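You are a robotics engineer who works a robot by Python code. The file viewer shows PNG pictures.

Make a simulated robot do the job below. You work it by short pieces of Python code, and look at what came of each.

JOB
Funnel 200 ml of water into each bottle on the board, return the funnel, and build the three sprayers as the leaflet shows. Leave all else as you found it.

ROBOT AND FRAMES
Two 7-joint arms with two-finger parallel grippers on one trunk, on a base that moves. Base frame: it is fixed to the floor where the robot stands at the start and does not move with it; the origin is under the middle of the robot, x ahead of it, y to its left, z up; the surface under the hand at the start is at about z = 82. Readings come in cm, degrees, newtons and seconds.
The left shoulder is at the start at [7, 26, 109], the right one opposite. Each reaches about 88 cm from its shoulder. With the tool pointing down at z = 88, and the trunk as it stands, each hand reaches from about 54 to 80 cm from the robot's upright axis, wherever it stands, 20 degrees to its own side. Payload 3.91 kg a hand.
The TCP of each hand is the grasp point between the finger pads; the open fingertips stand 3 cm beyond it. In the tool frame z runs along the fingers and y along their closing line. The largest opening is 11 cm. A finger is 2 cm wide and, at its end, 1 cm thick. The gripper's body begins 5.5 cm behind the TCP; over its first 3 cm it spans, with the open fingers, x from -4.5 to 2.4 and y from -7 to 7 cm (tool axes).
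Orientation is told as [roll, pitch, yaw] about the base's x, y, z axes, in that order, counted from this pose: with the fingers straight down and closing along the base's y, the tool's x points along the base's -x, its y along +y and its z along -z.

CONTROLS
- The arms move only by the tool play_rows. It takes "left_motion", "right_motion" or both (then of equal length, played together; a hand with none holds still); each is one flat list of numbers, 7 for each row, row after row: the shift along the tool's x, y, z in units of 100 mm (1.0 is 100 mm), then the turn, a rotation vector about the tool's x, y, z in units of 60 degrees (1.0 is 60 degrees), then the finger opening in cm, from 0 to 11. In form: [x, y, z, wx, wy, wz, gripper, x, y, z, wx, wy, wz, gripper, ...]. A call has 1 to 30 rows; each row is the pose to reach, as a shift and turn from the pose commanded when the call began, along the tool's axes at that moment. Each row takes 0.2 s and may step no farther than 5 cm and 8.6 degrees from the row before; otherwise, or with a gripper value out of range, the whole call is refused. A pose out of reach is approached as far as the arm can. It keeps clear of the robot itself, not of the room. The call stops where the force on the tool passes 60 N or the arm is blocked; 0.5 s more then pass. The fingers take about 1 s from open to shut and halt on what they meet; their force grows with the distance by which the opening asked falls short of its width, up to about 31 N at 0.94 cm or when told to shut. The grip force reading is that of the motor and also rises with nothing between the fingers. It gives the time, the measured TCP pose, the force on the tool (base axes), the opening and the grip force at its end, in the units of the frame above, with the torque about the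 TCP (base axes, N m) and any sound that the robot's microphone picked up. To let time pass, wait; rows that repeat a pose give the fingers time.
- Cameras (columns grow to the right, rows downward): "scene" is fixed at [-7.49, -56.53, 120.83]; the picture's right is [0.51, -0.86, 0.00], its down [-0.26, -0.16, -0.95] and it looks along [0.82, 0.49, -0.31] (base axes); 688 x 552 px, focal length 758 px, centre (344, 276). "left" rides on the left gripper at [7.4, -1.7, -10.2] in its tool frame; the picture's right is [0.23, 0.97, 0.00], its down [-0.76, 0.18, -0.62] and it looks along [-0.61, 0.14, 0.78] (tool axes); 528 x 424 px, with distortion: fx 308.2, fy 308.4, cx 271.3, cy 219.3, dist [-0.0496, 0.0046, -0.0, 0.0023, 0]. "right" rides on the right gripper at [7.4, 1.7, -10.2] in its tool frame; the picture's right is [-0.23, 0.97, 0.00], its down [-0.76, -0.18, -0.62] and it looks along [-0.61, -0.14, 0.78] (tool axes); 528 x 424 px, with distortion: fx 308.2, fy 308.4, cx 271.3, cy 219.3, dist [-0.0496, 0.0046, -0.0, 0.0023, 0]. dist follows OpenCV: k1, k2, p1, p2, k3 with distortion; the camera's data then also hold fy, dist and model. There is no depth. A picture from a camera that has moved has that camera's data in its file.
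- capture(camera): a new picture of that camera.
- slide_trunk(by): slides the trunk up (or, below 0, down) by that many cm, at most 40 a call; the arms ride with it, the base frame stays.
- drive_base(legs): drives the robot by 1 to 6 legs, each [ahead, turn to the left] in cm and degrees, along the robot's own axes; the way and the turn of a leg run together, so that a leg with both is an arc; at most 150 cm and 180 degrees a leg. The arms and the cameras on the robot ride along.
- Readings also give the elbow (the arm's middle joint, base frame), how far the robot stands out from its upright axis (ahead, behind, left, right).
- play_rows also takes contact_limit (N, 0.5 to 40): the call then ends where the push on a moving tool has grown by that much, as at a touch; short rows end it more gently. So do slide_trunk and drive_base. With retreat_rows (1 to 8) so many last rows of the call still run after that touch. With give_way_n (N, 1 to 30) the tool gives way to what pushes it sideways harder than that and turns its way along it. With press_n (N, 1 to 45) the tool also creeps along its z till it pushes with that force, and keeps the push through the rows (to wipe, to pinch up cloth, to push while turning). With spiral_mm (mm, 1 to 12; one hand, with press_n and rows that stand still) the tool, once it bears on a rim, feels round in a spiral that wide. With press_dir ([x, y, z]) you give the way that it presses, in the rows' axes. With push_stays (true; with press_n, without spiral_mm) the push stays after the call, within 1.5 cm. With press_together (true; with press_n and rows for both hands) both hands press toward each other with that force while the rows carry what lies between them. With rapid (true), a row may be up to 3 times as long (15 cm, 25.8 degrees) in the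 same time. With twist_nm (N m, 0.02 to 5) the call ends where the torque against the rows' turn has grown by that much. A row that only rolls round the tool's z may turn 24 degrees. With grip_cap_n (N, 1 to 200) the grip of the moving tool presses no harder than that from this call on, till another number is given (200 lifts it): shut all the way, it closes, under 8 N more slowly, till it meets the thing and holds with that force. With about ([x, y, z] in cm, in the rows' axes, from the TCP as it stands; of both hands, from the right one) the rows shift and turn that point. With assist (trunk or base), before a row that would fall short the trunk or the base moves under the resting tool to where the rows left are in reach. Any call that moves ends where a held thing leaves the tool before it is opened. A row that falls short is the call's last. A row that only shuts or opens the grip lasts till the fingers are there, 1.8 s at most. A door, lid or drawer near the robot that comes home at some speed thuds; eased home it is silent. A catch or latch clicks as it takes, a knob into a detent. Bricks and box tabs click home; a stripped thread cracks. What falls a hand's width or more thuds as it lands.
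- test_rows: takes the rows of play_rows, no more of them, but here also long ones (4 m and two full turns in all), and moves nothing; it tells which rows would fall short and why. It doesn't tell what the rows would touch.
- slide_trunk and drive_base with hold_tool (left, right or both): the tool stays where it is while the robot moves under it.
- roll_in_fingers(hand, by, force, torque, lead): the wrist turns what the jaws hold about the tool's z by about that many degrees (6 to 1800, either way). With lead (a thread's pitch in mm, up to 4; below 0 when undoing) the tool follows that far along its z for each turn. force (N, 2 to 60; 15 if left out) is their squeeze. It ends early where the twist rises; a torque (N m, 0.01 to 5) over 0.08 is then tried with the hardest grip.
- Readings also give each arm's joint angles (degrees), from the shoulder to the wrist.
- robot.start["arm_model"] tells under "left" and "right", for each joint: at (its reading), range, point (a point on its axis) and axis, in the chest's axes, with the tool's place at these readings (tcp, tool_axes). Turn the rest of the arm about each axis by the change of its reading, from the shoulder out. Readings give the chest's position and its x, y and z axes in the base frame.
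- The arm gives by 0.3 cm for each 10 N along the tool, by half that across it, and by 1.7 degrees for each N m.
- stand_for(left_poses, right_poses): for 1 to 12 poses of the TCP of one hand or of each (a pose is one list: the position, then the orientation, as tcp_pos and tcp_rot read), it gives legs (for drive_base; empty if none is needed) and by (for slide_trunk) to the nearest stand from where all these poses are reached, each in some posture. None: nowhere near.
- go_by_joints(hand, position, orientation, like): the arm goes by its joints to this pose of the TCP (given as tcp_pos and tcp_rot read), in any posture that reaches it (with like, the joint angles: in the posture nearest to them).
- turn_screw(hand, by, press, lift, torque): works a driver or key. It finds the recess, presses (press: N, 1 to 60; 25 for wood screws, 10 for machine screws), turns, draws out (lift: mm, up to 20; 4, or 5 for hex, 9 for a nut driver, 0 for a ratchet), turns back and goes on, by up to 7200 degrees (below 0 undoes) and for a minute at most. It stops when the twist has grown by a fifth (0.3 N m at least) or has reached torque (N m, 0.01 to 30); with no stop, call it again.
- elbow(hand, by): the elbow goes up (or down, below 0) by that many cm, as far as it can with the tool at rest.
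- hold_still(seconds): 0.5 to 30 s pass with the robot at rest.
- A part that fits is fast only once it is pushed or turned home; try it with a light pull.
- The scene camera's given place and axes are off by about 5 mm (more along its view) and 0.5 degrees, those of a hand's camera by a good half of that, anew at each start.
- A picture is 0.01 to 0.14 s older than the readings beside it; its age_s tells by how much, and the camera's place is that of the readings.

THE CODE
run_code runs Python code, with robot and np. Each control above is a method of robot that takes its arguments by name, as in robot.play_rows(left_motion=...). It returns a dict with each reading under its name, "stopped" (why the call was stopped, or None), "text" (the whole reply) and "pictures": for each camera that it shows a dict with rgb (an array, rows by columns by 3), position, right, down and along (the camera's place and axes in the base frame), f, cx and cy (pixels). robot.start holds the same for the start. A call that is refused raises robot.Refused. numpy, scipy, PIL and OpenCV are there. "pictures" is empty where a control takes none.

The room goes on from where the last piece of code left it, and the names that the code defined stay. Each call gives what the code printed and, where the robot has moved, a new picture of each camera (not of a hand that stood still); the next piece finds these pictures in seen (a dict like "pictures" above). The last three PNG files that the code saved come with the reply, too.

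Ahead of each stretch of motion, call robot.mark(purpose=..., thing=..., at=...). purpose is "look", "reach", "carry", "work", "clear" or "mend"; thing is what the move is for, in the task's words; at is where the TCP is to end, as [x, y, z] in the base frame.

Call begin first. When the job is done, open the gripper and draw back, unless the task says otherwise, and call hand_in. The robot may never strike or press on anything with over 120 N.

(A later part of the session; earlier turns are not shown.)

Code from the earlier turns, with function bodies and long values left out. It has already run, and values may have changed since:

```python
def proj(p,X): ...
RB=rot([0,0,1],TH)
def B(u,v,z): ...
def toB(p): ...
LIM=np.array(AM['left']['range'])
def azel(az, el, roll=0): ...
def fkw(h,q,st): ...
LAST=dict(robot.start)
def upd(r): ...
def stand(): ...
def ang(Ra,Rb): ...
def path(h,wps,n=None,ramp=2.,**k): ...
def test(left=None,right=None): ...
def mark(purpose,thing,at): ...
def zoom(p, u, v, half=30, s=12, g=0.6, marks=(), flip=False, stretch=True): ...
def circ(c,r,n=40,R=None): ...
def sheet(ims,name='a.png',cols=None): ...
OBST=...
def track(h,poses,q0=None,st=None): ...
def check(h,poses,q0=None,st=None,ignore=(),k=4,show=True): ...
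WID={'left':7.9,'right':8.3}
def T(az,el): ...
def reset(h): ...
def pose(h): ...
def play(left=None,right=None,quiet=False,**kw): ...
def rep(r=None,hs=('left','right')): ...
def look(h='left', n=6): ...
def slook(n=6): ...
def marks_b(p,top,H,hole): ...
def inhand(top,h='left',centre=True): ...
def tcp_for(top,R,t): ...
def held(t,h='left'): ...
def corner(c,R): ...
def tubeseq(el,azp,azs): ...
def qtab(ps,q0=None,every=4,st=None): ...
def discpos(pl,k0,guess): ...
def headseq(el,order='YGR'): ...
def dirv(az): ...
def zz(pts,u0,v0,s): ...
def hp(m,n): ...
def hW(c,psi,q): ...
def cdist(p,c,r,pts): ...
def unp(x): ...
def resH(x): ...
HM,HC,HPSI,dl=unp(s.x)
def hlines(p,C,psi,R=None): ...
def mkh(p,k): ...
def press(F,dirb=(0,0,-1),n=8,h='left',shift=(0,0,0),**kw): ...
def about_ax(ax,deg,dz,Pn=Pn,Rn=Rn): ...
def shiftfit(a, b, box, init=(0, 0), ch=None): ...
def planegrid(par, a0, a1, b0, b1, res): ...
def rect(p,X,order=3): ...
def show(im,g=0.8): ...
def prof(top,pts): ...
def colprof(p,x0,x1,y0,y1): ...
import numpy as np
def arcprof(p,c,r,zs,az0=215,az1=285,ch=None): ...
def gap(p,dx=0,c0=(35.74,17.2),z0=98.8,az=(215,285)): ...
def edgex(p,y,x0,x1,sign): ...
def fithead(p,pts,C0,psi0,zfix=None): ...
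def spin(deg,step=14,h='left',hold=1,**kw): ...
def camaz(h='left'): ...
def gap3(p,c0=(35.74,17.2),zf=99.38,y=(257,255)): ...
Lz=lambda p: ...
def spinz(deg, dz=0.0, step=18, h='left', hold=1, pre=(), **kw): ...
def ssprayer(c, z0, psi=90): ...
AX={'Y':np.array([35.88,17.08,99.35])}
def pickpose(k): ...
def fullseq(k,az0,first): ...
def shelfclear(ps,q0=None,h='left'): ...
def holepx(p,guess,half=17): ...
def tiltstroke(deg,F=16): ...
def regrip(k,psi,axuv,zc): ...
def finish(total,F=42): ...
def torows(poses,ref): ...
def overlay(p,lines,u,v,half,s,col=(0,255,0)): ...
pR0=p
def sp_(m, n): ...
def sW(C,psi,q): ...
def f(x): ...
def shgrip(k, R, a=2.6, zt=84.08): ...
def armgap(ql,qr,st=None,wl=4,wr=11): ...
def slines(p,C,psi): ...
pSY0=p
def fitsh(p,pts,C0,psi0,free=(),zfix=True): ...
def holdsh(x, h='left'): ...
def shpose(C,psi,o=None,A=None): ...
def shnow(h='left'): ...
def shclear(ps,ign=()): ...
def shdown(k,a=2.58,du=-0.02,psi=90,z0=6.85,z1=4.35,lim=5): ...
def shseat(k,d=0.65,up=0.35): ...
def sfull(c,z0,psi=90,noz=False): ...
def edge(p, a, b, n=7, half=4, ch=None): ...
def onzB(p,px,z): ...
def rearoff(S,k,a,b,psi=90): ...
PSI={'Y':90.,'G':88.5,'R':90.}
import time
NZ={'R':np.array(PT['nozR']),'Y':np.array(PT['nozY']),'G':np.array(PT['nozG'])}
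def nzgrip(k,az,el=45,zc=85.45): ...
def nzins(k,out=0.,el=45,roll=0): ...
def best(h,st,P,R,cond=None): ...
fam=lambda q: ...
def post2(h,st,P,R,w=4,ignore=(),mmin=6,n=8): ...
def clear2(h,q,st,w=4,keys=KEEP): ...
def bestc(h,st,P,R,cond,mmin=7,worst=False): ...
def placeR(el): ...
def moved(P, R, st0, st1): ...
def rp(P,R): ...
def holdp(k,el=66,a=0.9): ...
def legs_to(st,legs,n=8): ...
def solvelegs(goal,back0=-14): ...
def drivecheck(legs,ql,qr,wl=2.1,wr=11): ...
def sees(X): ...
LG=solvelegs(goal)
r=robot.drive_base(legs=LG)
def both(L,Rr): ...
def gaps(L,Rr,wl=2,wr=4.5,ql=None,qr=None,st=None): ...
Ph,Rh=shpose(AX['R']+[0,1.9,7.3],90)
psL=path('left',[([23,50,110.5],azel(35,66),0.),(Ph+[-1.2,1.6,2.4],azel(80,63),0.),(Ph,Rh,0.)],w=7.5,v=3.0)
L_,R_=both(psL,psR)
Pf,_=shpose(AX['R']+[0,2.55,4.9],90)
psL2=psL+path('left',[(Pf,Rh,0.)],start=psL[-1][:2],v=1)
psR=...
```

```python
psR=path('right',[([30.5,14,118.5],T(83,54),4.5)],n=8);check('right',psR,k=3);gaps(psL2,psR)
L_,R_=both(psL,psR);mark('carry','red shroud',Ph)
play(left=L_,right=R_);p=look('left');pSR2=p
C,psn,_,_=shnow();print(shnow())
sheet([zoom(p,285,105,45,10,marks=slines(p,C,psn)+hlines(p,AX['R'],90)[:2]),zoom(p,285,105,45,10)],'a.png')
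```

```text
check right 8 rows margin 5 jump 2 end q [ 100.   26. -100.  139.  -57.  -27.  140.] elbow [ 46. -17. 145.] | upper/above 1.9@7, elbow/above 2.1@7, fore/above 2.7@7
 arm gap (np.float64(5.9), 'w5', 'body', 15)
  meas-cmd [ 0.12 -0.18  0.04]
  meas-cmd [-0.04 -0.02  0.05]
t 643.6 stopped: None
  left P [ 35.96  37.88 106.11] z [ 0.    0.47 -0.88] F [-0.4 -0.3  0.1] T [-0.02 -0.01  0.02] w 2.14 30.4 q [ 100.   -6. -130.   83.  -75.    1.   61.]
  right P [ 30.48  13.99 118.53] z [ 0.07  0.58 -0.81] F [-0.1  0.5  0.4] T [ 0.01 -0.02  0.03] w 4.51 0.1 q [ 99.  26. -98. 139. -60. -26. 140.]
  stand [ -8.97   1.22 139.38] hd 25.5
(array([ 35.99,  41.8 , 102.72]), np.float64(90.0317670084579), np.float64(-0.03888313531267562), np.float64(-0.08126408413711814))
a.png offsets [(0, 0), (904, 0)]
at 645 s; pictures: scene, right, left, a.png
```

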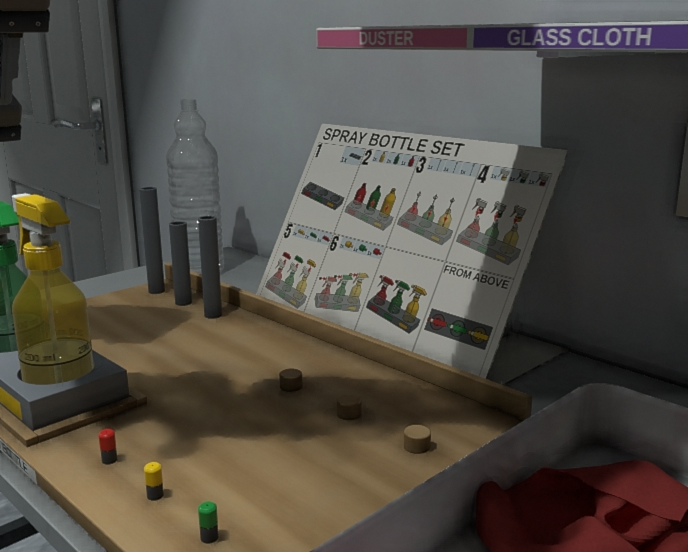

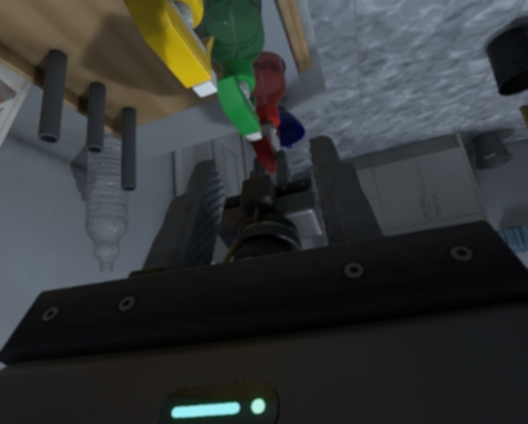

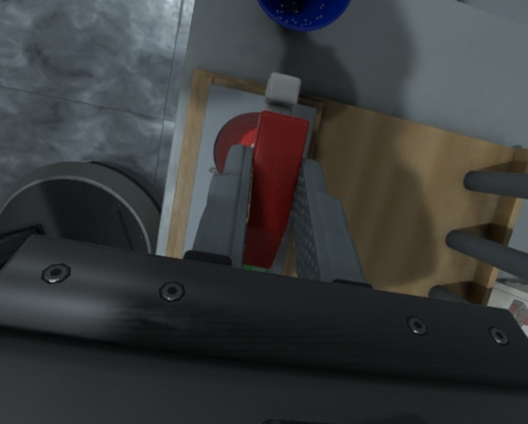

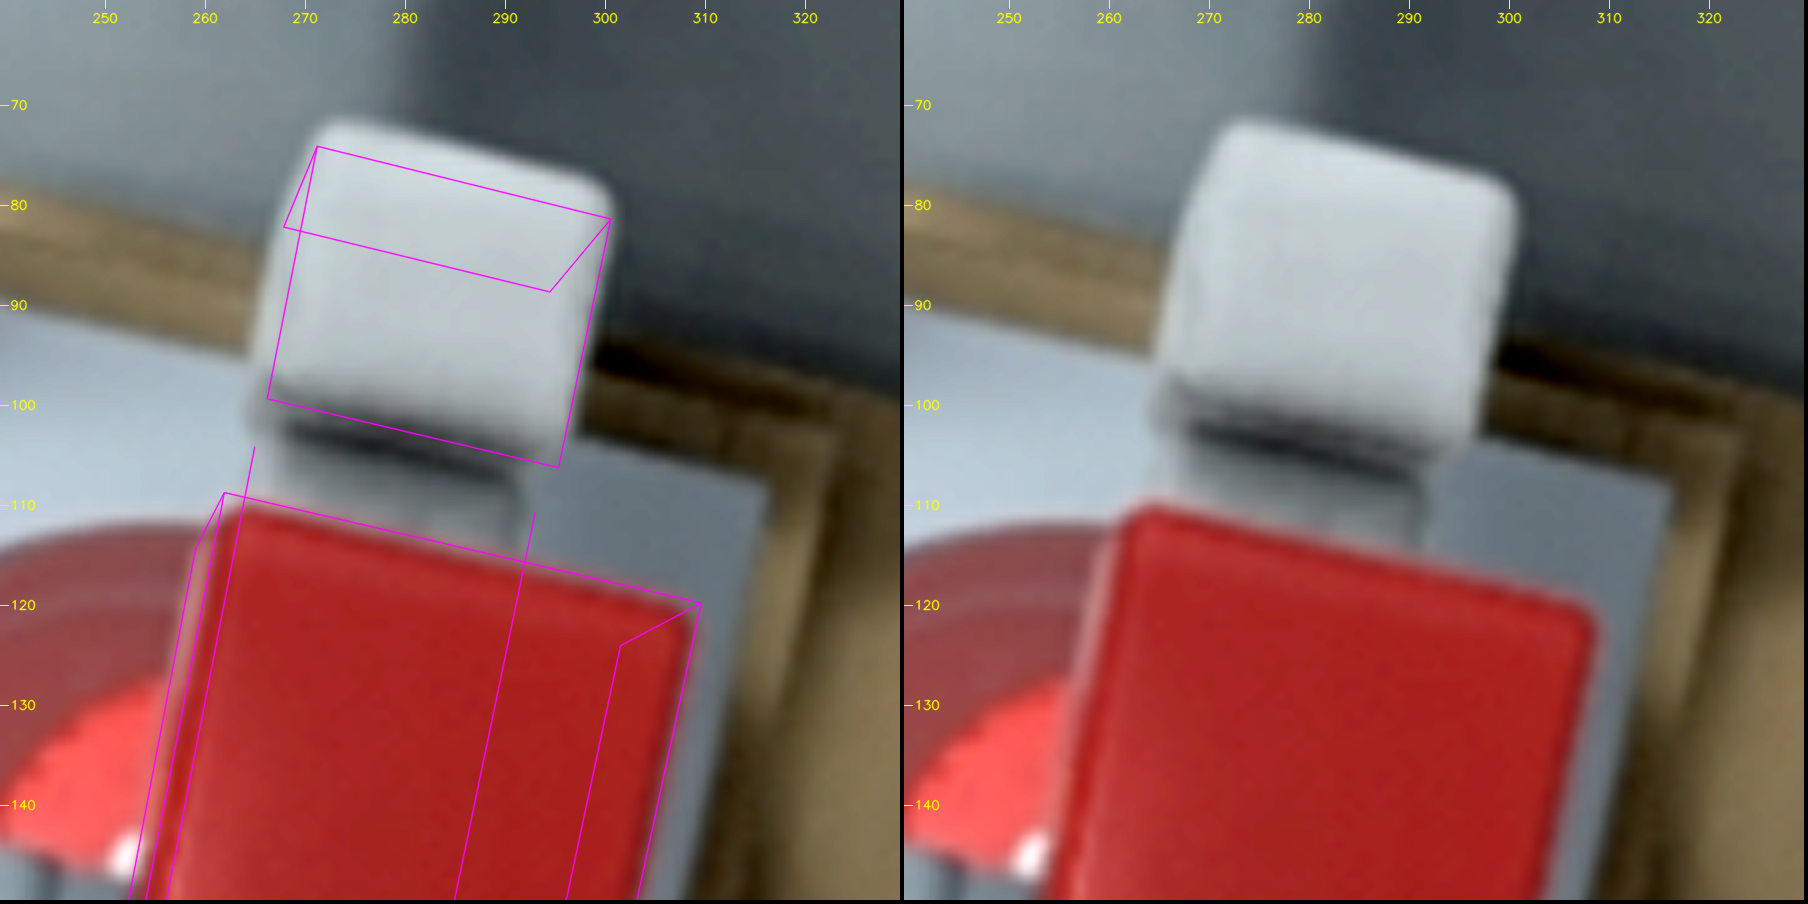

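```python
zb=AX['R'][2]+6.64;zs=C[2]+1.72
bl=onzB(p,edge(p,(267.3,83),(265,95)),zb-0.3);br=onzB(p,edge(p,(300.3,84),(297.7,99)),zb-0.1);bf=onzB(p,edge(p,(276,71.5),(297,76.7)),zb-0.08)
sl=onzB(p,edge(p,(260.3,115),(254.5,143)),zs-0.1);sr=onzB(p,edge(p,(308.3,126),(303.5,150)),zs-0.1);sf=onzB(p,edge(p,(268,110.5),(304,119)),zs-0.05)
print('block',bl[:,0].round(2),br[:,0].round(2),bf[:,1].round(2));print('shroud',sl[:,0].round(2),sr[:,0].round(2),sf[:,1].round(2))
# yaw of the red body in pR0 (right-hand top edge and the silhouette on the left)
zt=AX['R'][2]+6.22
e=onzB(pR0,edge(pR0,(300.5,160),(277,232),n=9),zt-0.05);print(e[:,:2].round(2).T,'yaw',np.degrees(np.arctan2(1,np.polyfit(e[:,1],e[:,0],1)[0])))
e=onzB(pR0,edge(pR0,(261,135),(247,205),n=9),AX['R'][2]+3.7);print(e[:,:2].round(2).T,'yaw',np.degrees(np.arctan2(1,np.polyfit(e[:,1],e[:,0],1)[0])))
e=onzB(p,edge(p,(308.3,126),(285,228),n=9),zs-0.1);print(e[:,:2].round(2).T)
```

```text
block [35.05 35.05 35.05 35.04 35.05 35.05 35.05] [36.71 36.71 36.71 36.71 36.71 36.71 36.71] [44.09 44.1  44.1  44.11 44.1  44.1  44.1 ]
shroud [34.91 34.91 34.91 34.92 34.9  34.92 34.89] [37.08 37.08 37.08 37.26 37.26 37.26 37.26] [41.78 41.77 41.77 41.77 41.79 41.78 41.78]
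[[35.22 35.23 35.22 35.21 35.21 35.22 35.32 35.33 35.33]
 [38.11 38.51 38.93 39.36 39.81 40.29 40.76 41.28 41.82]] yaw 88.01723446290725
[[36.68 36.89 36.67 36.68 36.68 36.67 36.67 36.67 36.49]
 [38.5  38.93 39.37 39.83 40.31 40.81 41.33 41.87 42.44]] yaw 92.76675953134973
[[37.08 37.09 37.09 37.17 37.13 37.08 37.08 37.07 37.06]
 [41.54 40.98 40.41 39.83 39.24 38.65 38.05 37.45 36.83]]
at 645 s; pictures: none, as the robot has not moved
```

```python
AX['R']=np.array([35.88,40.18,95.4]);HM['wb']=0.83
r=shdown('R',a=2.55,du=-0.005,lim=6)
if 'snap' in r['text']: Pb,Rb=shseat('R')
p=look('left');C,psn,_,_=shnow()
sheet([zoom(p,285,105,45,10,marks=slines(p,C,psn))],'a.png')
```

```text
t 647.7 stopped: stopped in row 7 (left hand): the force on the tool changed by as much as was asked; the commanded pose now lies on the row's line, as far along as the tool got
  left P [ 35.88  38.87 105.42] z [ 0.    0.47 -0.88] F [0.1 0.1 1.5] T [ 0.04  0.01 -0.02] w 2.14 31.0 q [  99.   -4. -131.   83.  -74.   -0.   60.]
  stand [ -8.97   1.22 139.37] hd 25.5
(array([ 35.91,  42.8 , 102.05]), np.float64(89.90932279403431), np.float64(0.14574806249466024), np.float64(-0.06668640646257645)) bottom above collar 6.65
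[]
at 649 s; pictures: scene, left, a.png
```

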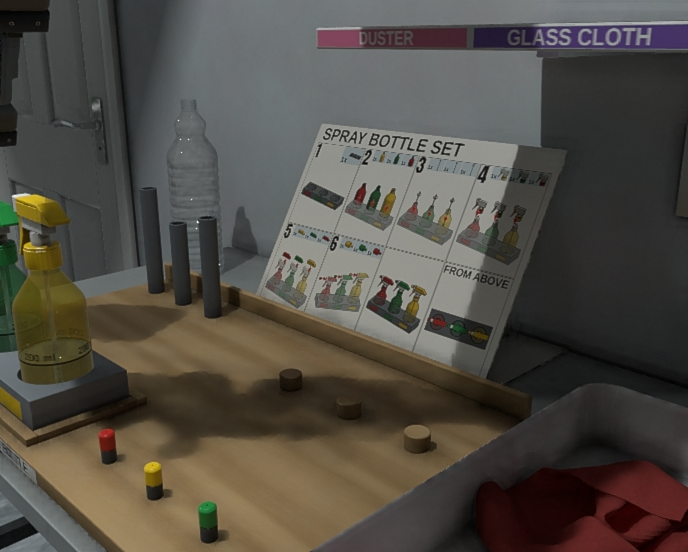

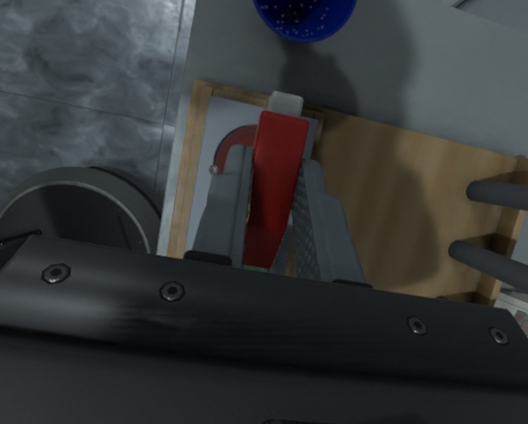

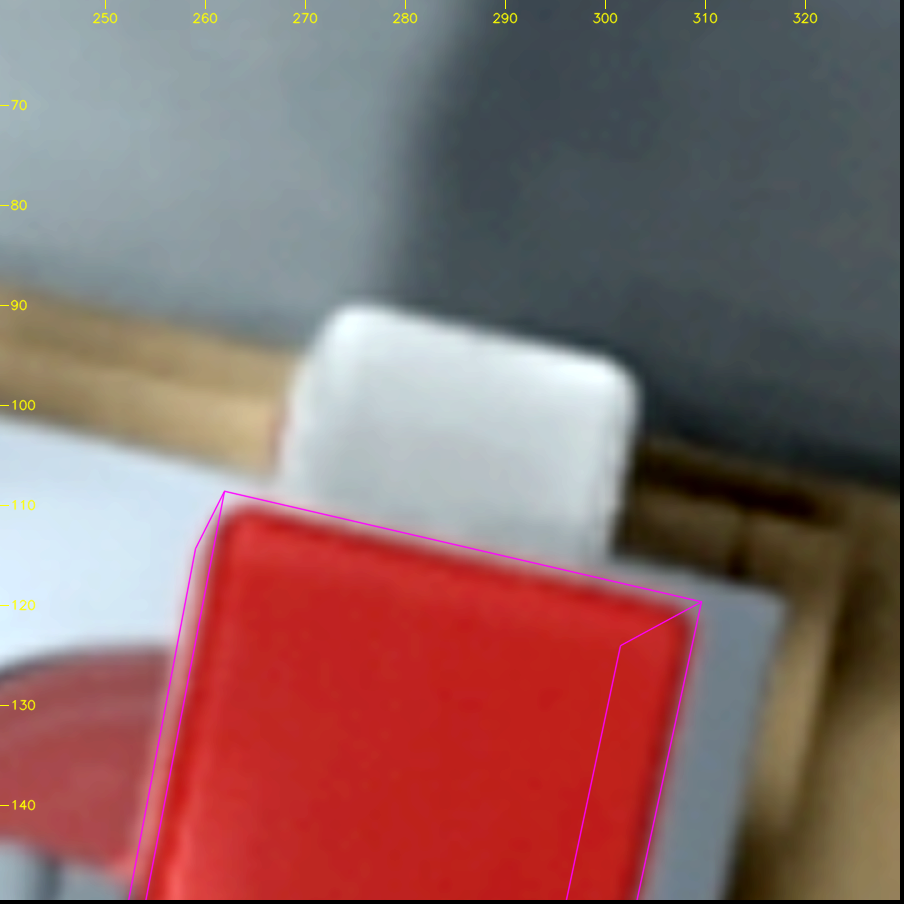

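```python
zs=C[2]+1.72
bl=onzB(p,edge(p,(269.5,98),(268,106),n=4),zb-0.3);br=onzB(p,edge(p,(303,101),(301,111),n=4),zb-0.1);bf=onzB(p,edge(p,(278,90),(299,95)),zb-0.08)
sl=onzB(p,edge(p,(260.3,115),(254.5,143)),zs-0.1);sr=onzB(p,edge(p,(308.3,126),(303.5,150)),zs-0.1);sf=onzB(p,edge(p,(268,110.5),(298,117.5)),zs-0.05)
print('block',bl[:,0].round(2),br[:,0].round(2),bf[:,1].round(2));print('shroud',sl[:,0].round(2),sr[:,0].round(2),sf[:,1].round(2))
gapf=np.median(bf[:,1])-np.median(sf[:,1]);du=(np.median(bl[:,0])+np.median(br[:,0]))/2-(np.median(sl[:,0])+sr[:3,0].mean())/2;print(gapf,du)
```

```text
block [35.17 35.18 35.18 35.19] [36.83 36.83 36.84 36.84] [44.11 44.11 44.11 44.1  44.11 44.11 44.11]
shroud [34.81 34.82 34.84 34.83 34.83 34.83 34.83] [37.01 37.   37.   37.01 37.01 37.01 37.01] [42.78 42.78 42.78 42.78 42.78 42.78 42.78]
1.3255330653541932 0.08963443096285317
at 649 s; pictures: none, as the robot has not moved
```

```python
AX['R']=np.array([35.98,40.18,95.4])
P1,R1=shpose(AX['R']+[0,2.5,6.82],90);mark('carry','red shroud',P1)
play(left=path('left',[(P1,R1,0.)],n=2)+[(B(*P1),R1,0.)],quiet=True)
def redgap():
    p=look('left');C=shnow()[0];zs=C[2]+1.72;m=lambda q:proj(p,hW(AX['R'],90,q))
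    bl=onzB(p,edge(p,m([3.7,0.83,6.3]),m([3.2,0.83,6.3]),n=4),zb-0.3);br=onzB(p,edge(p,m([3.7,-0.83,6.55]),m([3.2,-0.83,6.55]),n=4),zb-0.1);bf=onzB(p,edge(p,m([3.92,0.5,6.56]),m([3.92,-0.5,6.56])),zb-0.08)
    sl=onzB(p,edge(p,(260.3,115),(254.5,143)),zs-0.1);sr=onzB(p,edge(p,(308.3,126),(306.5,135),n=3),zs-0.1);sf=onzB(p,edge(p,(268,110.5),(298,117.5)),zs-0.05)
    g=np.median(bf[:,1])-np.median(sf[:,1]);du=(np.median(bl[:,0])+np.median(br[:,0]))/2-(np.median(sl[:,0])+np.median(sr[:,0]))/2
    print('block',np.median(bl[:,0]).round(2),np.median(br[:,0]).round(2),np.median(bf[:,1]).round(2),'gap %.2f du %.2f'%(g,du),shnow()[0]);return g,du
g,du=redgap()
```

```text
block 35.08 36.74 44.07 gap 1.42 du -0.08 [ 35.98  42.67 102.17]
at 652 s; pictures: scene
```

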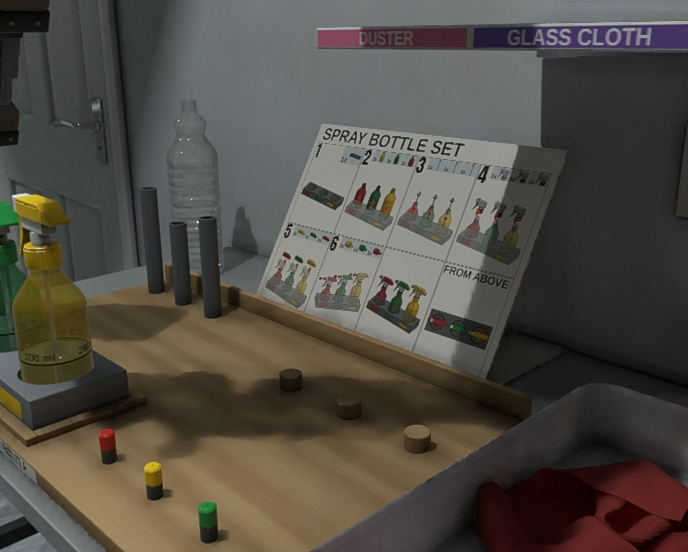

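```python
Pn=toB(pose('left')[0]);R1=pose('left')[1];Pa=Pn+[-0.06,0,-0.1];Pz=Pa-[0,0,2.3]
mark('carry','red shroud',Pz)
r=play(left=[(B(*(Pa+(Pz-Pa)*t)),R1,0.) for t in np.linspace(0,1,9)],contact_limit=6);print(shnow(),shnow()[0][2]-95.4)
if 'snap' in r['text']: Pb,Rb=shseat('R')
g,du=redgap()
```

```text
t 654.7 stopped: stopped in row 9 (left hand): the force on the tool changed by as much as was asked; the commanded pose now lies on the row's line, as far along as the tool got
  > heard: snap
  left P [ 35.89  38.68 103.73] z [-0.    0.47 -0.88] F [-1.5 -0.4  0. ] T [-0.03 -0.01 -0.03] w 2.14 30.5 q [  96.   -5. -132.   80.  -74.   -1.   60.]
  stand [ -8.98   1.19 139.37] hd 25.5
(array([ 35.91,  42.61, 100.36]), np.float64(90.01507707933351), np.float64(0.08717039007305447), np.float64(0.028857900276724708)) 4.955024459659512
t 655.9 stopped: None
  left P [ 35.89  38.68 103.08] z [-0.    0.47 -0.88] F [-1.2  0.1 15.3] T [-0.    0.01  0.  ] w 2.14 31.0 q [  96.   -5. -132.   80.  -74.   -1.   59.]
  stand [ -9.25   1.02 139.3 ] hd 25.5
  pressed: meas z -0.09316479843381842
t 657.5 stopped: None
  left P [ 35.91  38.78 103.99] z [-0.    0.47 -0.88] F [-0.4 -0.1 -2. ] T [-0.01 -0.    0.03] w 2.14 31.6 q [  97.   -5. -131.   80.  -74.   -1.   59.]
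  stand [ -9.04   1.26 139.28] hd 25.5
  pulled: meas z 0.19540811252433343 [0.12, -0.2, -2.69]
block 35.09 36.79 44.2 gap 1.39 du 0.00 [ 35.92  42.69 100.6 ]
at 659 s; pictures: scene, left
```

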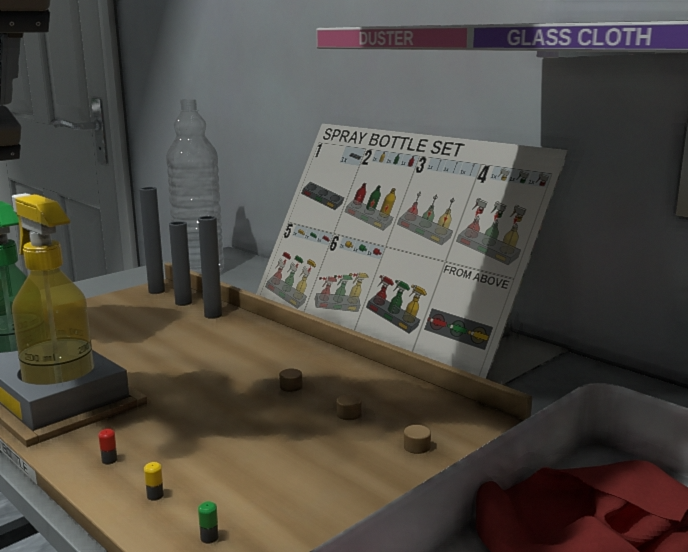

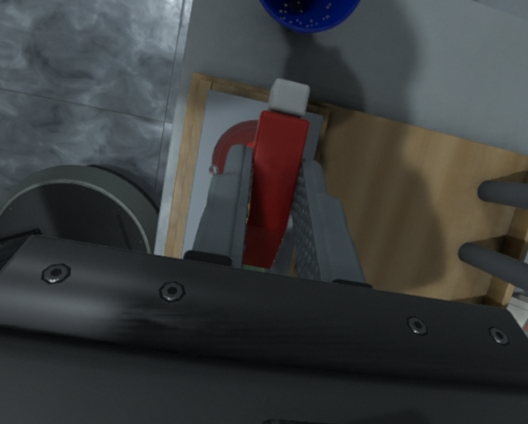

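```python
mark('clear','red shroud',Pb)
r=play(left=[(B(*(Pb+[0,0,0.1])),Rb,0.),(B(*(Pb-[0,0,0.08])),Rb,0.),(B(*(Pb-[0,0,0.08])),Rb,4.)],quiet=True);rep(r,('left',))
p=look('left');pSR4=p;m=lambda q:proj(p,hW(AX['R'],90,q));zb=102.04
bl=onzB(p,edge(p,m([3.7,0.83,6.3]),m([3.0,0.83,6.3]),n=4),zb-0.3);br=onzB(p,edge(p,m([3.7,-0.83,6.55]),m([3.0,-0.83,6.55]),n=4),zb-0.1);bf=onzB(p,edge(p,m([3.92,0.5,6.56]),m([3.92,-0.5,6.56])),zb-0.08)
print(bl[:,0].round(2),br[:,0].round(2),bf[:,1].round(2))
AX['R']=np.array([(np.median(bl[:,0])+np.median(br[:,0]))/2,np.median(bf[:,1])-3.92,95.4]);print(AX['R'])
OBST['headR']=sfull(AX['R'][:2],95.4)
print('nozR from hand picture',onzB(pSY0,(242.2,241.4),86.83))
for az in (-20,0,15,30):
    P,R=nzgrip('R',az);m_,q=best('left',stand(),P,R,fam);print(az,round(m_),None if q is None else q.round(),None if q is None else toB(fkw('left',q,stand())[2][3]).round(),ang(R,T(-90,45)))
```

```text
t 660.5 stopped: None
  left P [ 35.91  38.72 103.69] z [-0.    0.47 -0.88] F [-0.4 -0.6  0.4] T [-0.03  0.   -0.02] w 4.03 0.1 q [  96.   -5. -131.   80.  -74.   -1.   60.]
  stand [ -9.06   1.25 139.29] hd 25.5
[35.13 35.08 35.06 35.07] [36.73 36.74 36.74 36.73] [44.11 44.11 44.11 44.11 44.11 44.11 44.11]
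[35.9  40.19 95.4 ]
nozR from hand picture [[33.84  2.64 86.83]]
-20 25 [  31.    2.  -92.   87.    8.  -55. -133.] [  4.  34. 107.] 132.14507055848216
0 17 [  34.   -6. -106.   81.   32.  -69. -125.] [  7.  30. 108.] 120.00000000000001
15 10 [  40.  -13. -113.   76.   17.  -82.  -92.] [ 11.  27. 111.] 111.75203816001061
30 5 [  38.  -18. -109.   68.    6.  -90.  -75.] [ 11.  23. 111.] 104.47751218592997
at 662 s; pictures: scene, left
```

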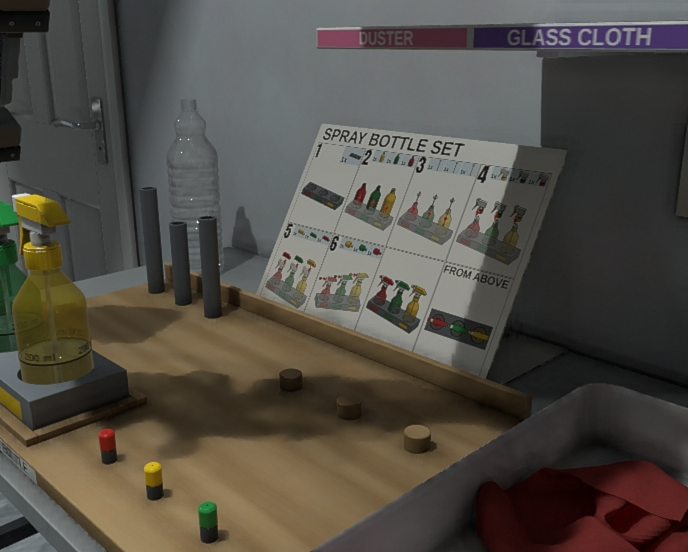

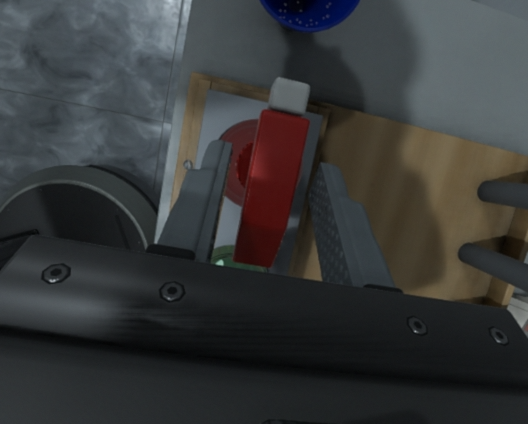

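```python
NZ['R']=np.array([33.86,2.7,86.83])
Pc=toB(pose('left')[0]);Rc_=pose('left')[1]
PN,RN=nzgrip('R',-10);zN=RB.T@RN[:,2]
ps=path('left',[(Pc+[0,-0.3,4.2],Rc_,4.),([27,36,107.5],azel(55,62),3.6),([23.5,20,99],azel(15,54),3.4),([27,5,93.5],azel(-5,47),3.2),(PN-3.5*zN,RN,3.2)],w=7,v=3.0)
q=check('left',ps,k=6);qtab(ps,every=3);gaps(ps,[(pose('right')[0],pose('right')[1],4.5)]);test(left=ps)
```

```text
check left 21 rows margin 0 jump 141 end q [  60.  -11. -124.   93.  -23.  -69.  -53.] elbow [ 18.  32. 120.] | finger/headR 0.9@0, finger/nozR 2.4@20, body/headG 3.1@0, finger/headG 4.0@4, finger/board 4.2@20, finger/botR 4.4@0
    0 [ 36.  39. 104.] [  99.   -6. -134.   82.  -72.    1.   61.]
    3 [ 32.  37. 108.] [ 106.   -3. -133.  101.  -70.   -6.   62.]
    6 [ 27.  35. 107.] [ 105.   -0. -132.  120.  -70.  -22.   58.]
    9 [ 25.  28. 103.] [  99.  -12. -135.  125.  -73.  -37.   60.]
    12 [24. 20. 99.] [  87.  -22. -137.  122.  -84.  -50.   59.]
    15 [25. 12. 96.] [ 30.   6. -76. 112. -60. -93. -62.]
    18 [28.  4. 93.] [  57.   -8. -115.   99.  -38.  -76.  -45.]
 arm gap (np.float64(-0.5), 'w5', 'body', 9)
test(21 rows): left hand would fall short: row 15 (row 15: joint 2, 5 at its end (1 is at the shoulder); short by 1.1 cm and 1.0 degrees; another posture of the arm reaches the last pose; with assist the robot looks for a place from which the rows are in reach)
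at 665 s; pictures: scene
```

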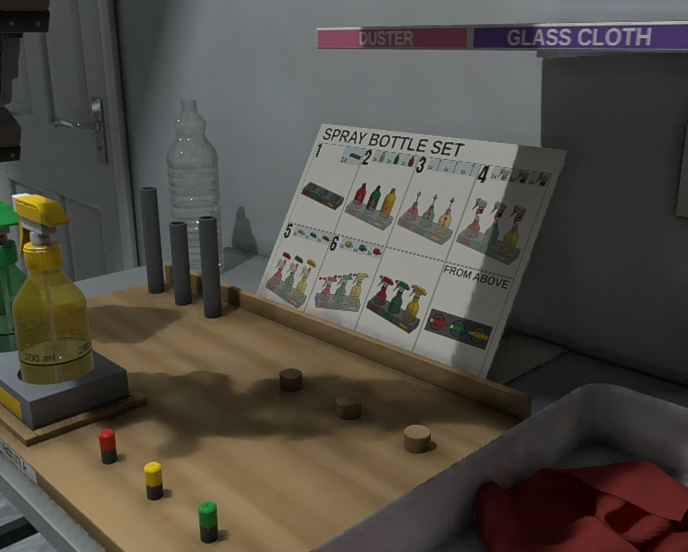

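```python
def score(L,Rr=None,ign=(),q0=None,qr0=None,skip=2,wl=None,st=None):
    st=st or stand();Q=track('left',L,q0,st)
    if any(q is None for q in Q): return -99,None
    Q0=np.array([LAST['left_joint angles'] if q0 is None else q0]+Q);mg=np.minimum(Q0[1:]-LIM[:,0],LIM[:,1]-Q0[1:]).min();jump=np.abs(np.diff(Q0,axis=0)).max()
    if jump>30 or mg<3: return -50-jump*0.1+mg,(round(mg),round(jump))
    keys=[k for k in OBST if k not in ign and k not in ('wall','above','shelf','leaflet','tray','rail','tube1','tube2','tube3','pegY','pegG')]
    c=min(clear2('left',q,st,(wl or 1.3) if l[2]<0.01 else l[2],keys)[0] for q,l in list(zip(Q,L))[skip:])
    g=99
    if Rr is not None:
        L2,R2=both(L,Rr);QR=TRK.get(id(Rr)) or track('right',Rr,qr0,st);TRK[id(Rr)]=QR;QR=QR+[QR[-1]]*(len(L2)-len(QR));QL=Q+[Q[-1]]*(len(L2)-len(Q))
        g=min(armgap(a,b,st,3.5,4)[0] for a,b in list(zip(QL,QR))[::2])
    return min(mg/3.,(22-jump)/2.,c*1.3,g*0.8)-0.03*len(L),(round(mg),round(jump),round(c,1),g,len(L))
TRK={}
PH,RH=holdp('R');zH=RB.T@RH[:,2]
psR=[(pose('right')[0],pose('right')[1],4.5)]*4+path('right',[([37,20,116],T(88,60),4.2),(PH+[0,-2,7],RH,4.2),(PH-3.2*zH,RH,4.2)],n=20)
check('right',psR,k=4)
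rng=np.random.default_rng(0);t0=time.time()
def mk(x):
    PN,RN=nzgrip('R',x[12]);zN=RB.T@RN[:,2]
    return path('left',[(Pc+[0,-0.3,4.2],Rc_,4.),(x[0:3],azel(x[3],x[4]),3.6),(x[5:8],azel(x[8],x[9]),3.4),([x[10],x[11],94],azel(x[12],47),3.2),(PN-3.5*zN,RN,3.2)],w=7,v=3.0)
x0=np.array([27,40,107.5,30,62, 23,24,100,-15,52, 27,7,-20.]);sg=np.array([2,3,1.5,12,6, 2,4,3,12,6, 1.5,2,8.])
bst=(score(mk(x0),psR,('nozR',)),x0);print(bst[0])
while time.time()-t0<40:
    x=bst[1]+sg*rng.normal(size=len(x0))*(rng.random(len(x0))<0.5)*0.7;s=score(mk(x),psR,('nozR',))
    if s[0]>bst[0][0]: bst=(s,x)
print(bst[0],bst[1].round(1));ps=mk(bst[1]);qtab(ps,every=3)
```

```text
check right 24 rows margin 4 jump 5 end q [  86.  -10. -103.   65.  -54.   -3.  101.] elbow [ 38.   5. 136.] | finger/headR 1.4@23, upper/above 1.6@7, elbow/above 1.9@6, fore/above 2.4@7
(np.float64(1.6787435599312748), (12, 17, np.float64(2.6), np.float64(4.3), 26))
(np.float64(2.43827348187099), (10, 15, np.float64(2.5), np.float64(5.1), 26)) [ 24.7  40.2 107.1  32.   58.3  21.2  29.3 100.8   2.   54.9  25.4   7.4 -31.3]
    0 [ 36.  39. 104.] [  99.   -6. -134.   82.  -72.    1.   61.]
    3 [ 33.  39. 108.] [ 105.   -1. -133.   99.  -70.   -7.   59.]
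    6 [ 29.  39. 107.] [ 105.    6. -133.  116.  -69.  -24.   49.]
    9 [ 25.  40. 107.] [ 102.   14. -132.  128.  -68.  -41.   33.]
    12 [ 23.  34. 104.] [  94.   12. -133.  134.  -66.  -57.   20.]
    15 [ 22.  26. 100.] [  83.   11. -129.  132.  -57.  -67.   -7.]
    18 [23. 18. 97.] [  77.    9. -130.  124.  -26.  -68.  -48.]
    21 [25. 10. 95.] [  71.    2. -132.  114.   -6.  -61.  -74.]
    24 [30.  5. 91.] [  67.   -5. -132.   98.   -2.  -51.  -80.]
at 665 s; pictures: none, as the robot has not moved
```

```python
xs=np.array([25,40,107.2,30,58, 21.8,27,100.3,-2,54, 25.6,7.6,-30.]);print(score(mk(xs),psR,('nozR',)))
psL=mk(xs);PN,RN=nzgrip('R',-30);zN=RB.T@RN[:,2]
check('left',psL,k=5);gaps(psL,psR);L_,R_=both(psL,psR);t=test(left=L_,right=R_)
```

```text
(np.float64(2.4945135530683826), (11, 14, np.float64(2.5), np.float64(4.9), 26))
 check left 26 rows margin 11 jump 14 end q [  65.   -5. -130.   96.   -2.  -51.  -81.] elbow [ 18.  37. 122.] | finger/headR 0.9@0, finger/nozR 2.4@25, body/headG 3.1@0, body/botY 3.2@25, finger/board 4.2@25
 arm gap (np.float64(4.9), 'elbow', 'w6', 24)
test(26 rows): every row is in reach
at 668 s; pictures: scene
```

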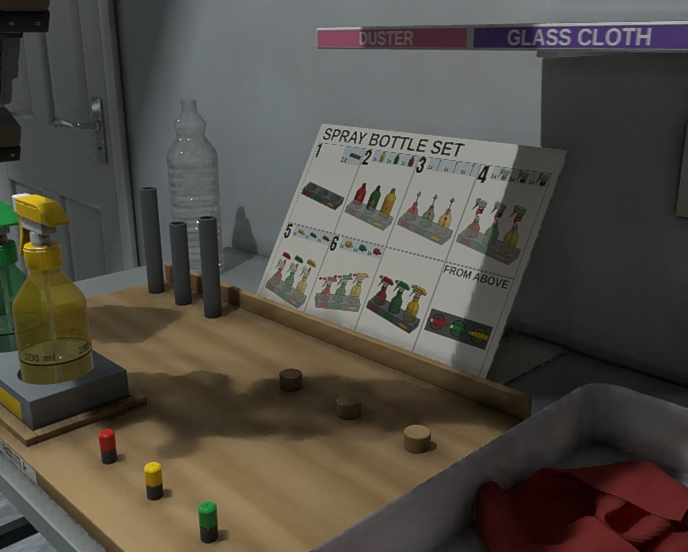

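```python
mark('reach','red nozzle',PN)
play(left=L_,right=R_);p=look('left');pr_=look('right');pN0=p;pH0=pr_
ql=np.array(LAST['left_joint angles']);qr=np.array(LAST['right_joint angles']);print(armgap(ql,qr,None,3.2,4.2),toB(LAST['left_elbow']),toB(LAST['right_elbow']))
def headlines(p,k):
    Cs=AX[k]+2.53*dirv(PSI[k])+[0,0,4.92];return slines(p,Cs,PSI[k])+hlines(p,AX[k],PSI[k])[:1]
c=proj(p,B(*NZ['R']));c2=proj(pr_,B(*(AX['R']+[0,0,6])));print(c,c2)
sheet([zoom(p,c[0],c[1],30,15,marks=[c,proj(p,circ(NZ['R']-[0,0,0.2],0.66)),proj(p,circ(NZ['R']-[0,0,1.6],0.66))]),zoom(pr_,c2[0],c2[1],90,5,marks=headlines(pr_,'R'))],'a.png')
```

```text
meas-cmd [0.07 0.24 0.11]
  meas-cmd [-0.06  0.02  0.17]
t 673.6 stopped: None
  left P [30.65  4.67 90.8 ] z [ 0.61 -0.35 -0.71] F [ 0.5  0.6 -1.3] T [ 0.01 -0.02 -0.01] w 3.26 0.0 q [  63.   -2. -127.   96.   -2.  -51.  -85.]
  right P [ 35.87  38.58 106.29] z [ 0.    0.41 -0.91] F [ 0.4 -0.1  0.1] T [ 0.01 -0.02  0.04] w 4.21 0.0 q [  86.  -10. -104.   66.  -52.   -3.  102.]
  stand [ -9.07   1.24 139.3 ] hd 25.5
(np.float64(5.9), 'fore', 'body') [ 17.25  38.11 120.56] [ 37.66   4.93 136.29]
[272.31 150.58] [262.48 139.23]
a.png offsets [(0, 0), (904, 0)]
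at 677 s; pictures: scene, right, left, a.png
```

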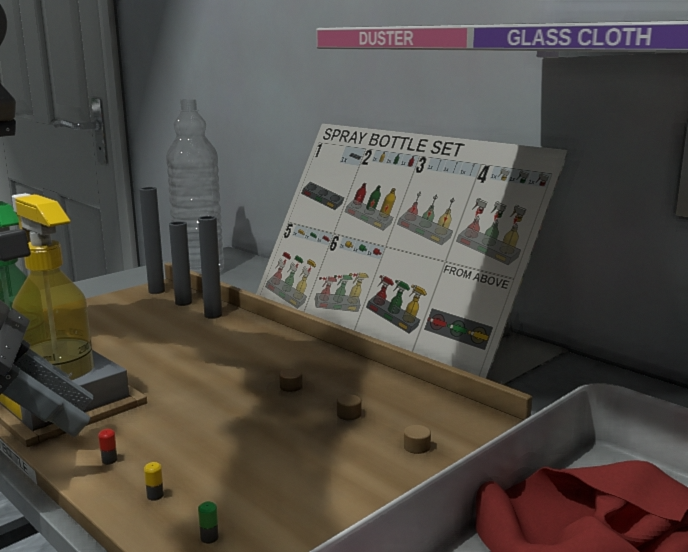

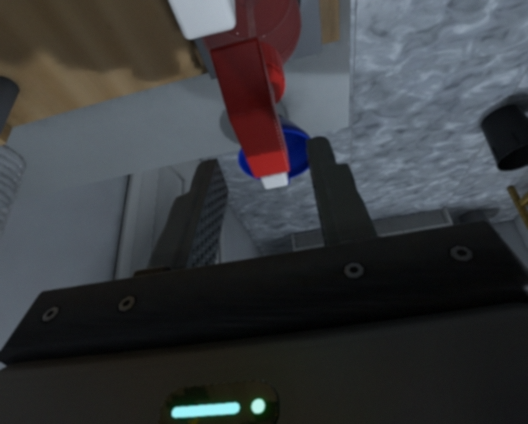

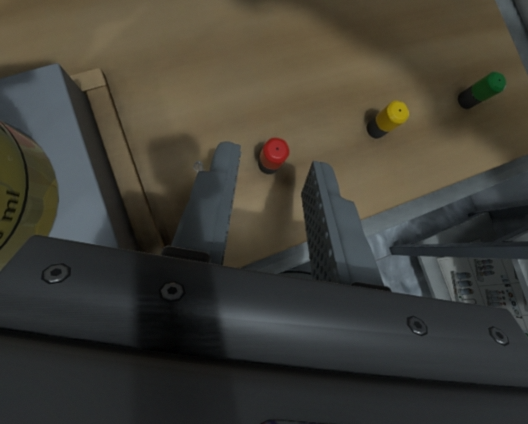

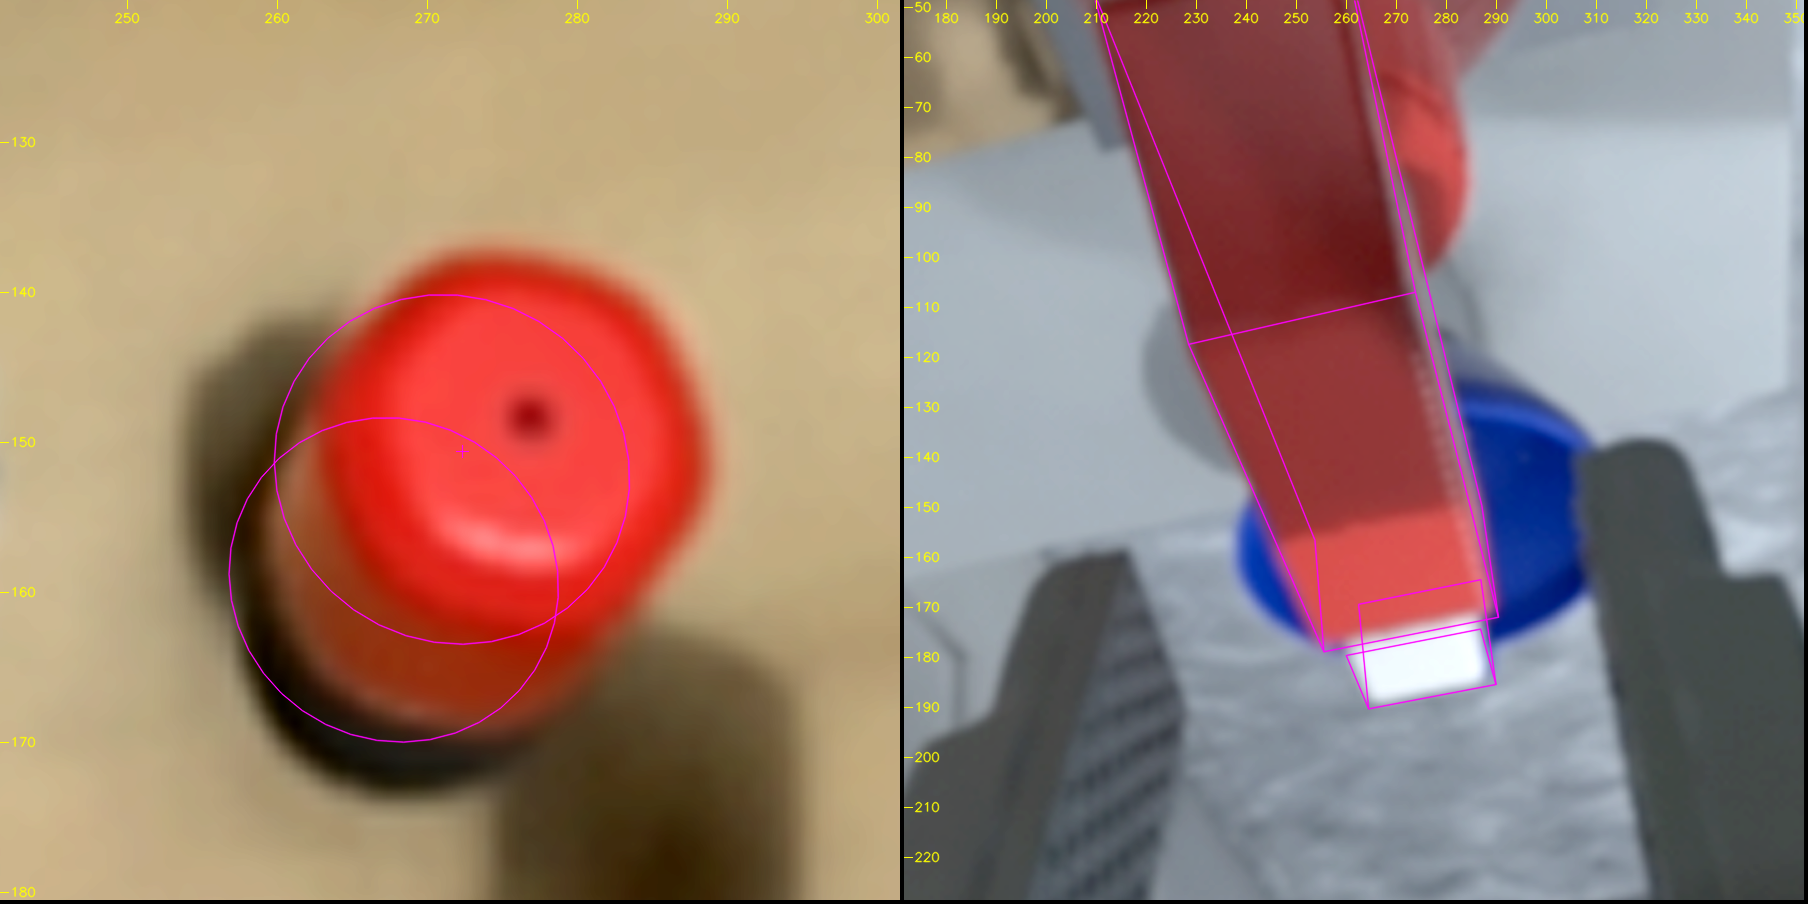

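```python
S=slook()
print(onzB(p,(276.9,148.3),86.83))
def dot(p,u,v,r=3):
    im=p['rgb'].astype(float).sum(2);u0,v0=int(round(u)),int(round(v));a=im[v0-r:v0+r+1,u0-r:u0+r+1];w=np.maximum(0,np.median(a)-a-3);yy,xx=np.mgrid[-r:r+1,-r:r+1];return np.array([u0+(w*xx).sum()/w.sum(),v0+(w*yy).sum()/w.sum()])
pt,R=pose('left');fing=lambda pt,R,w:[np.array([pt+R@[x,s*w/2,z] for x,z in ((-1,0),(-1,3),(1,3),(1,0))]) for s in (-1,1)]
Xn=onzB(p,dot(p,277,148),86.83)[0];print(Xn)
mk_=[proj(S,f) for f in fing(pt,R,3.26)]+[proj(S,circ(np.r_[Xn[:2],z],0.66)) for z in (86.83,85.25,83.9)]
sheet([zoom(S,85,432,42,11,marks=mk_),zoom(p,440,105,(70,40),7)],'a.png')
```

```text
[[33.9   2.41 86.83]]
[33.9   2.41 86.83]
a.png offsets [(0, 0), (928, 0)]
at 681 s; pictures: a.png
```

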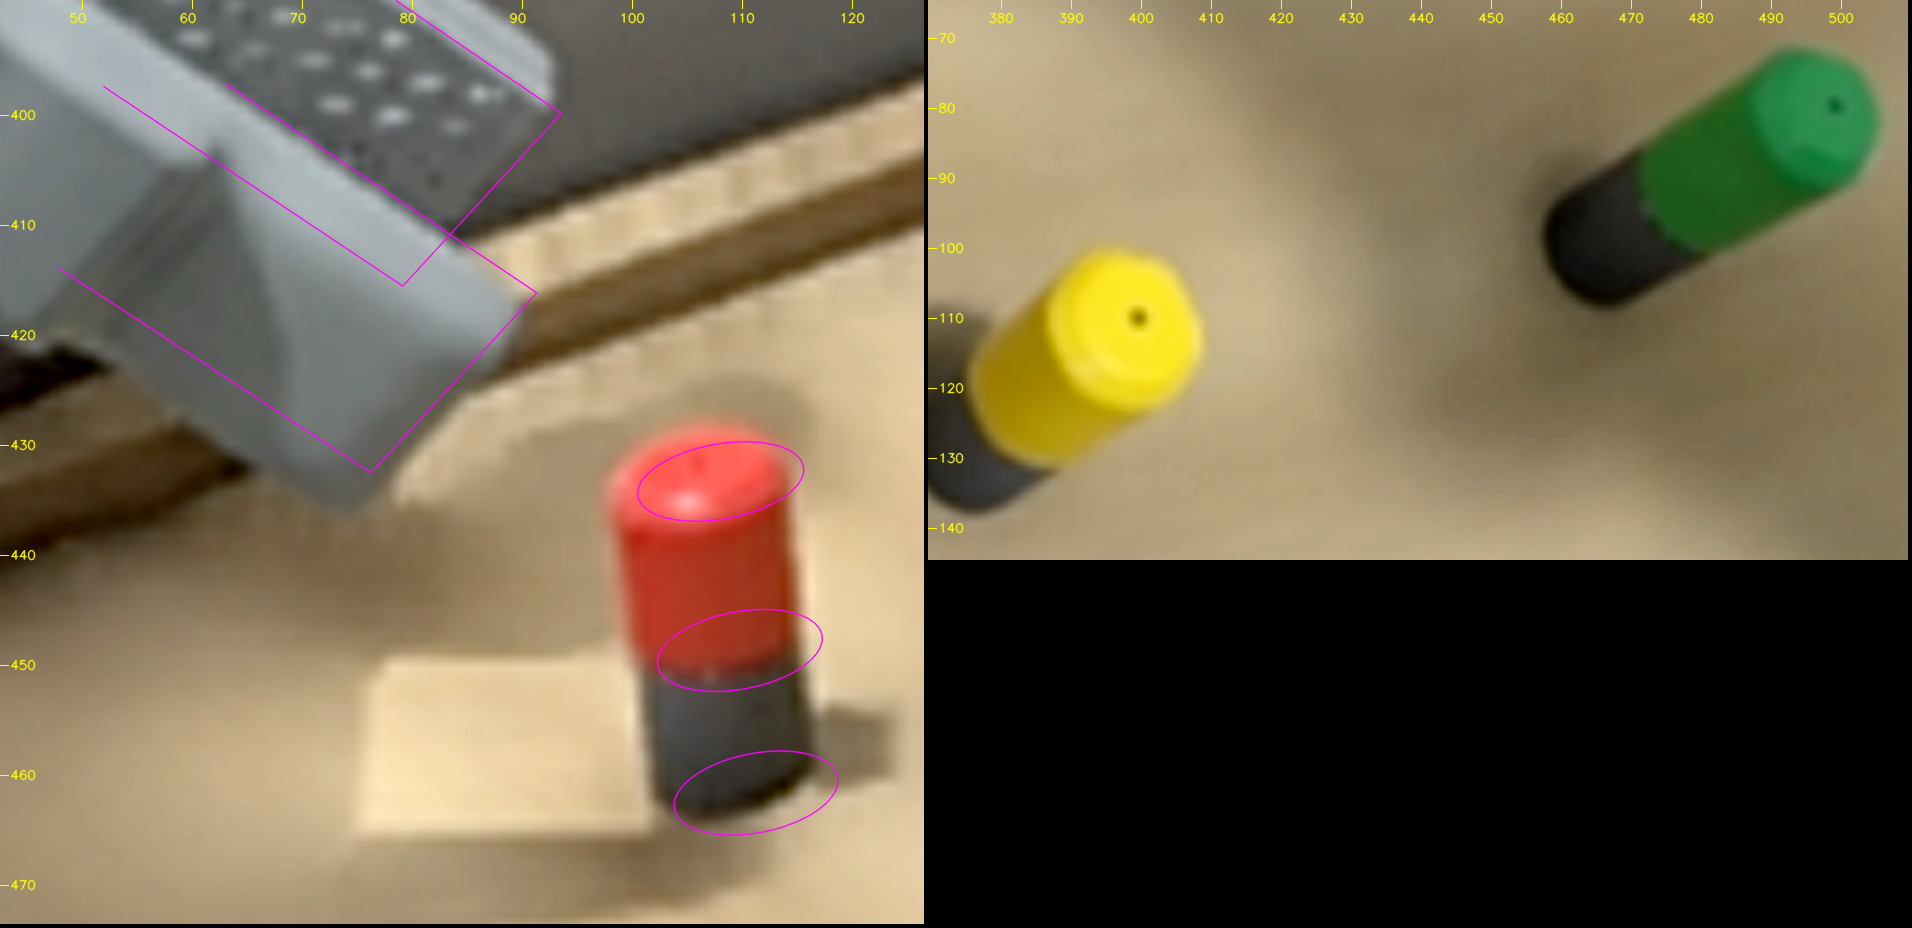

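```python
NZ['R']=np.array([33.9,2.43,86.83])
NZ['Y']=onzB(p,dot(p,399.5,110),86.83)[0];NZ['G']=onzB(p,dot(p,499,79.5),86.83)[0];print(NZ)
PN,RN=nzgrip('R',-30,zc=85.45)
ps=path('left',[(PN,RN,2.6)],v=1.5)+[(B(*PN),RN,0.)]
r=play(left=ps,contact_limit=8)
p=look('left');S=slook();pN1=p;pt,R=pose('left')
mk_=[proj(S,f) for f in fing(pt,R,1.3)]+[proj(S,circ(np.r_[NZ['R'][:2],z],0.66)) for z in (86.83,85.25,83.9)]
c=proj(p,B(*NZ['R']))
sheet([zoom(S,100,440,30,15,marks=mk_),zoom(p,c[0],c[1],30,15,marks=[c])],'a.png')
```

```text
{'R': array([33.9 ,  2.43, 86.83]), 'Y': array([33.9 , -5.58, 86.83]), 'G': array([ 33.9 , -13.59,  86.83])}
  meas-cmd [-0.08  0.06  0.06]
t 685.9 stopped: None
  left P [32.77  3.09 88.3 ] z [ 0.61 -0.35 -0.71] F [1.4 2.1 0.5] T [-0.   -0.02  0.02] w 1.36 30.9 q [  59.   -6. -126.   87.   -2.  -46.  -87.]
  stand [ -9.04   1.28 139.31] hd 25.5
a.png offsets [(0, 0), (904, 0)]
at 689 s; pictures: scene, left, a.png
```

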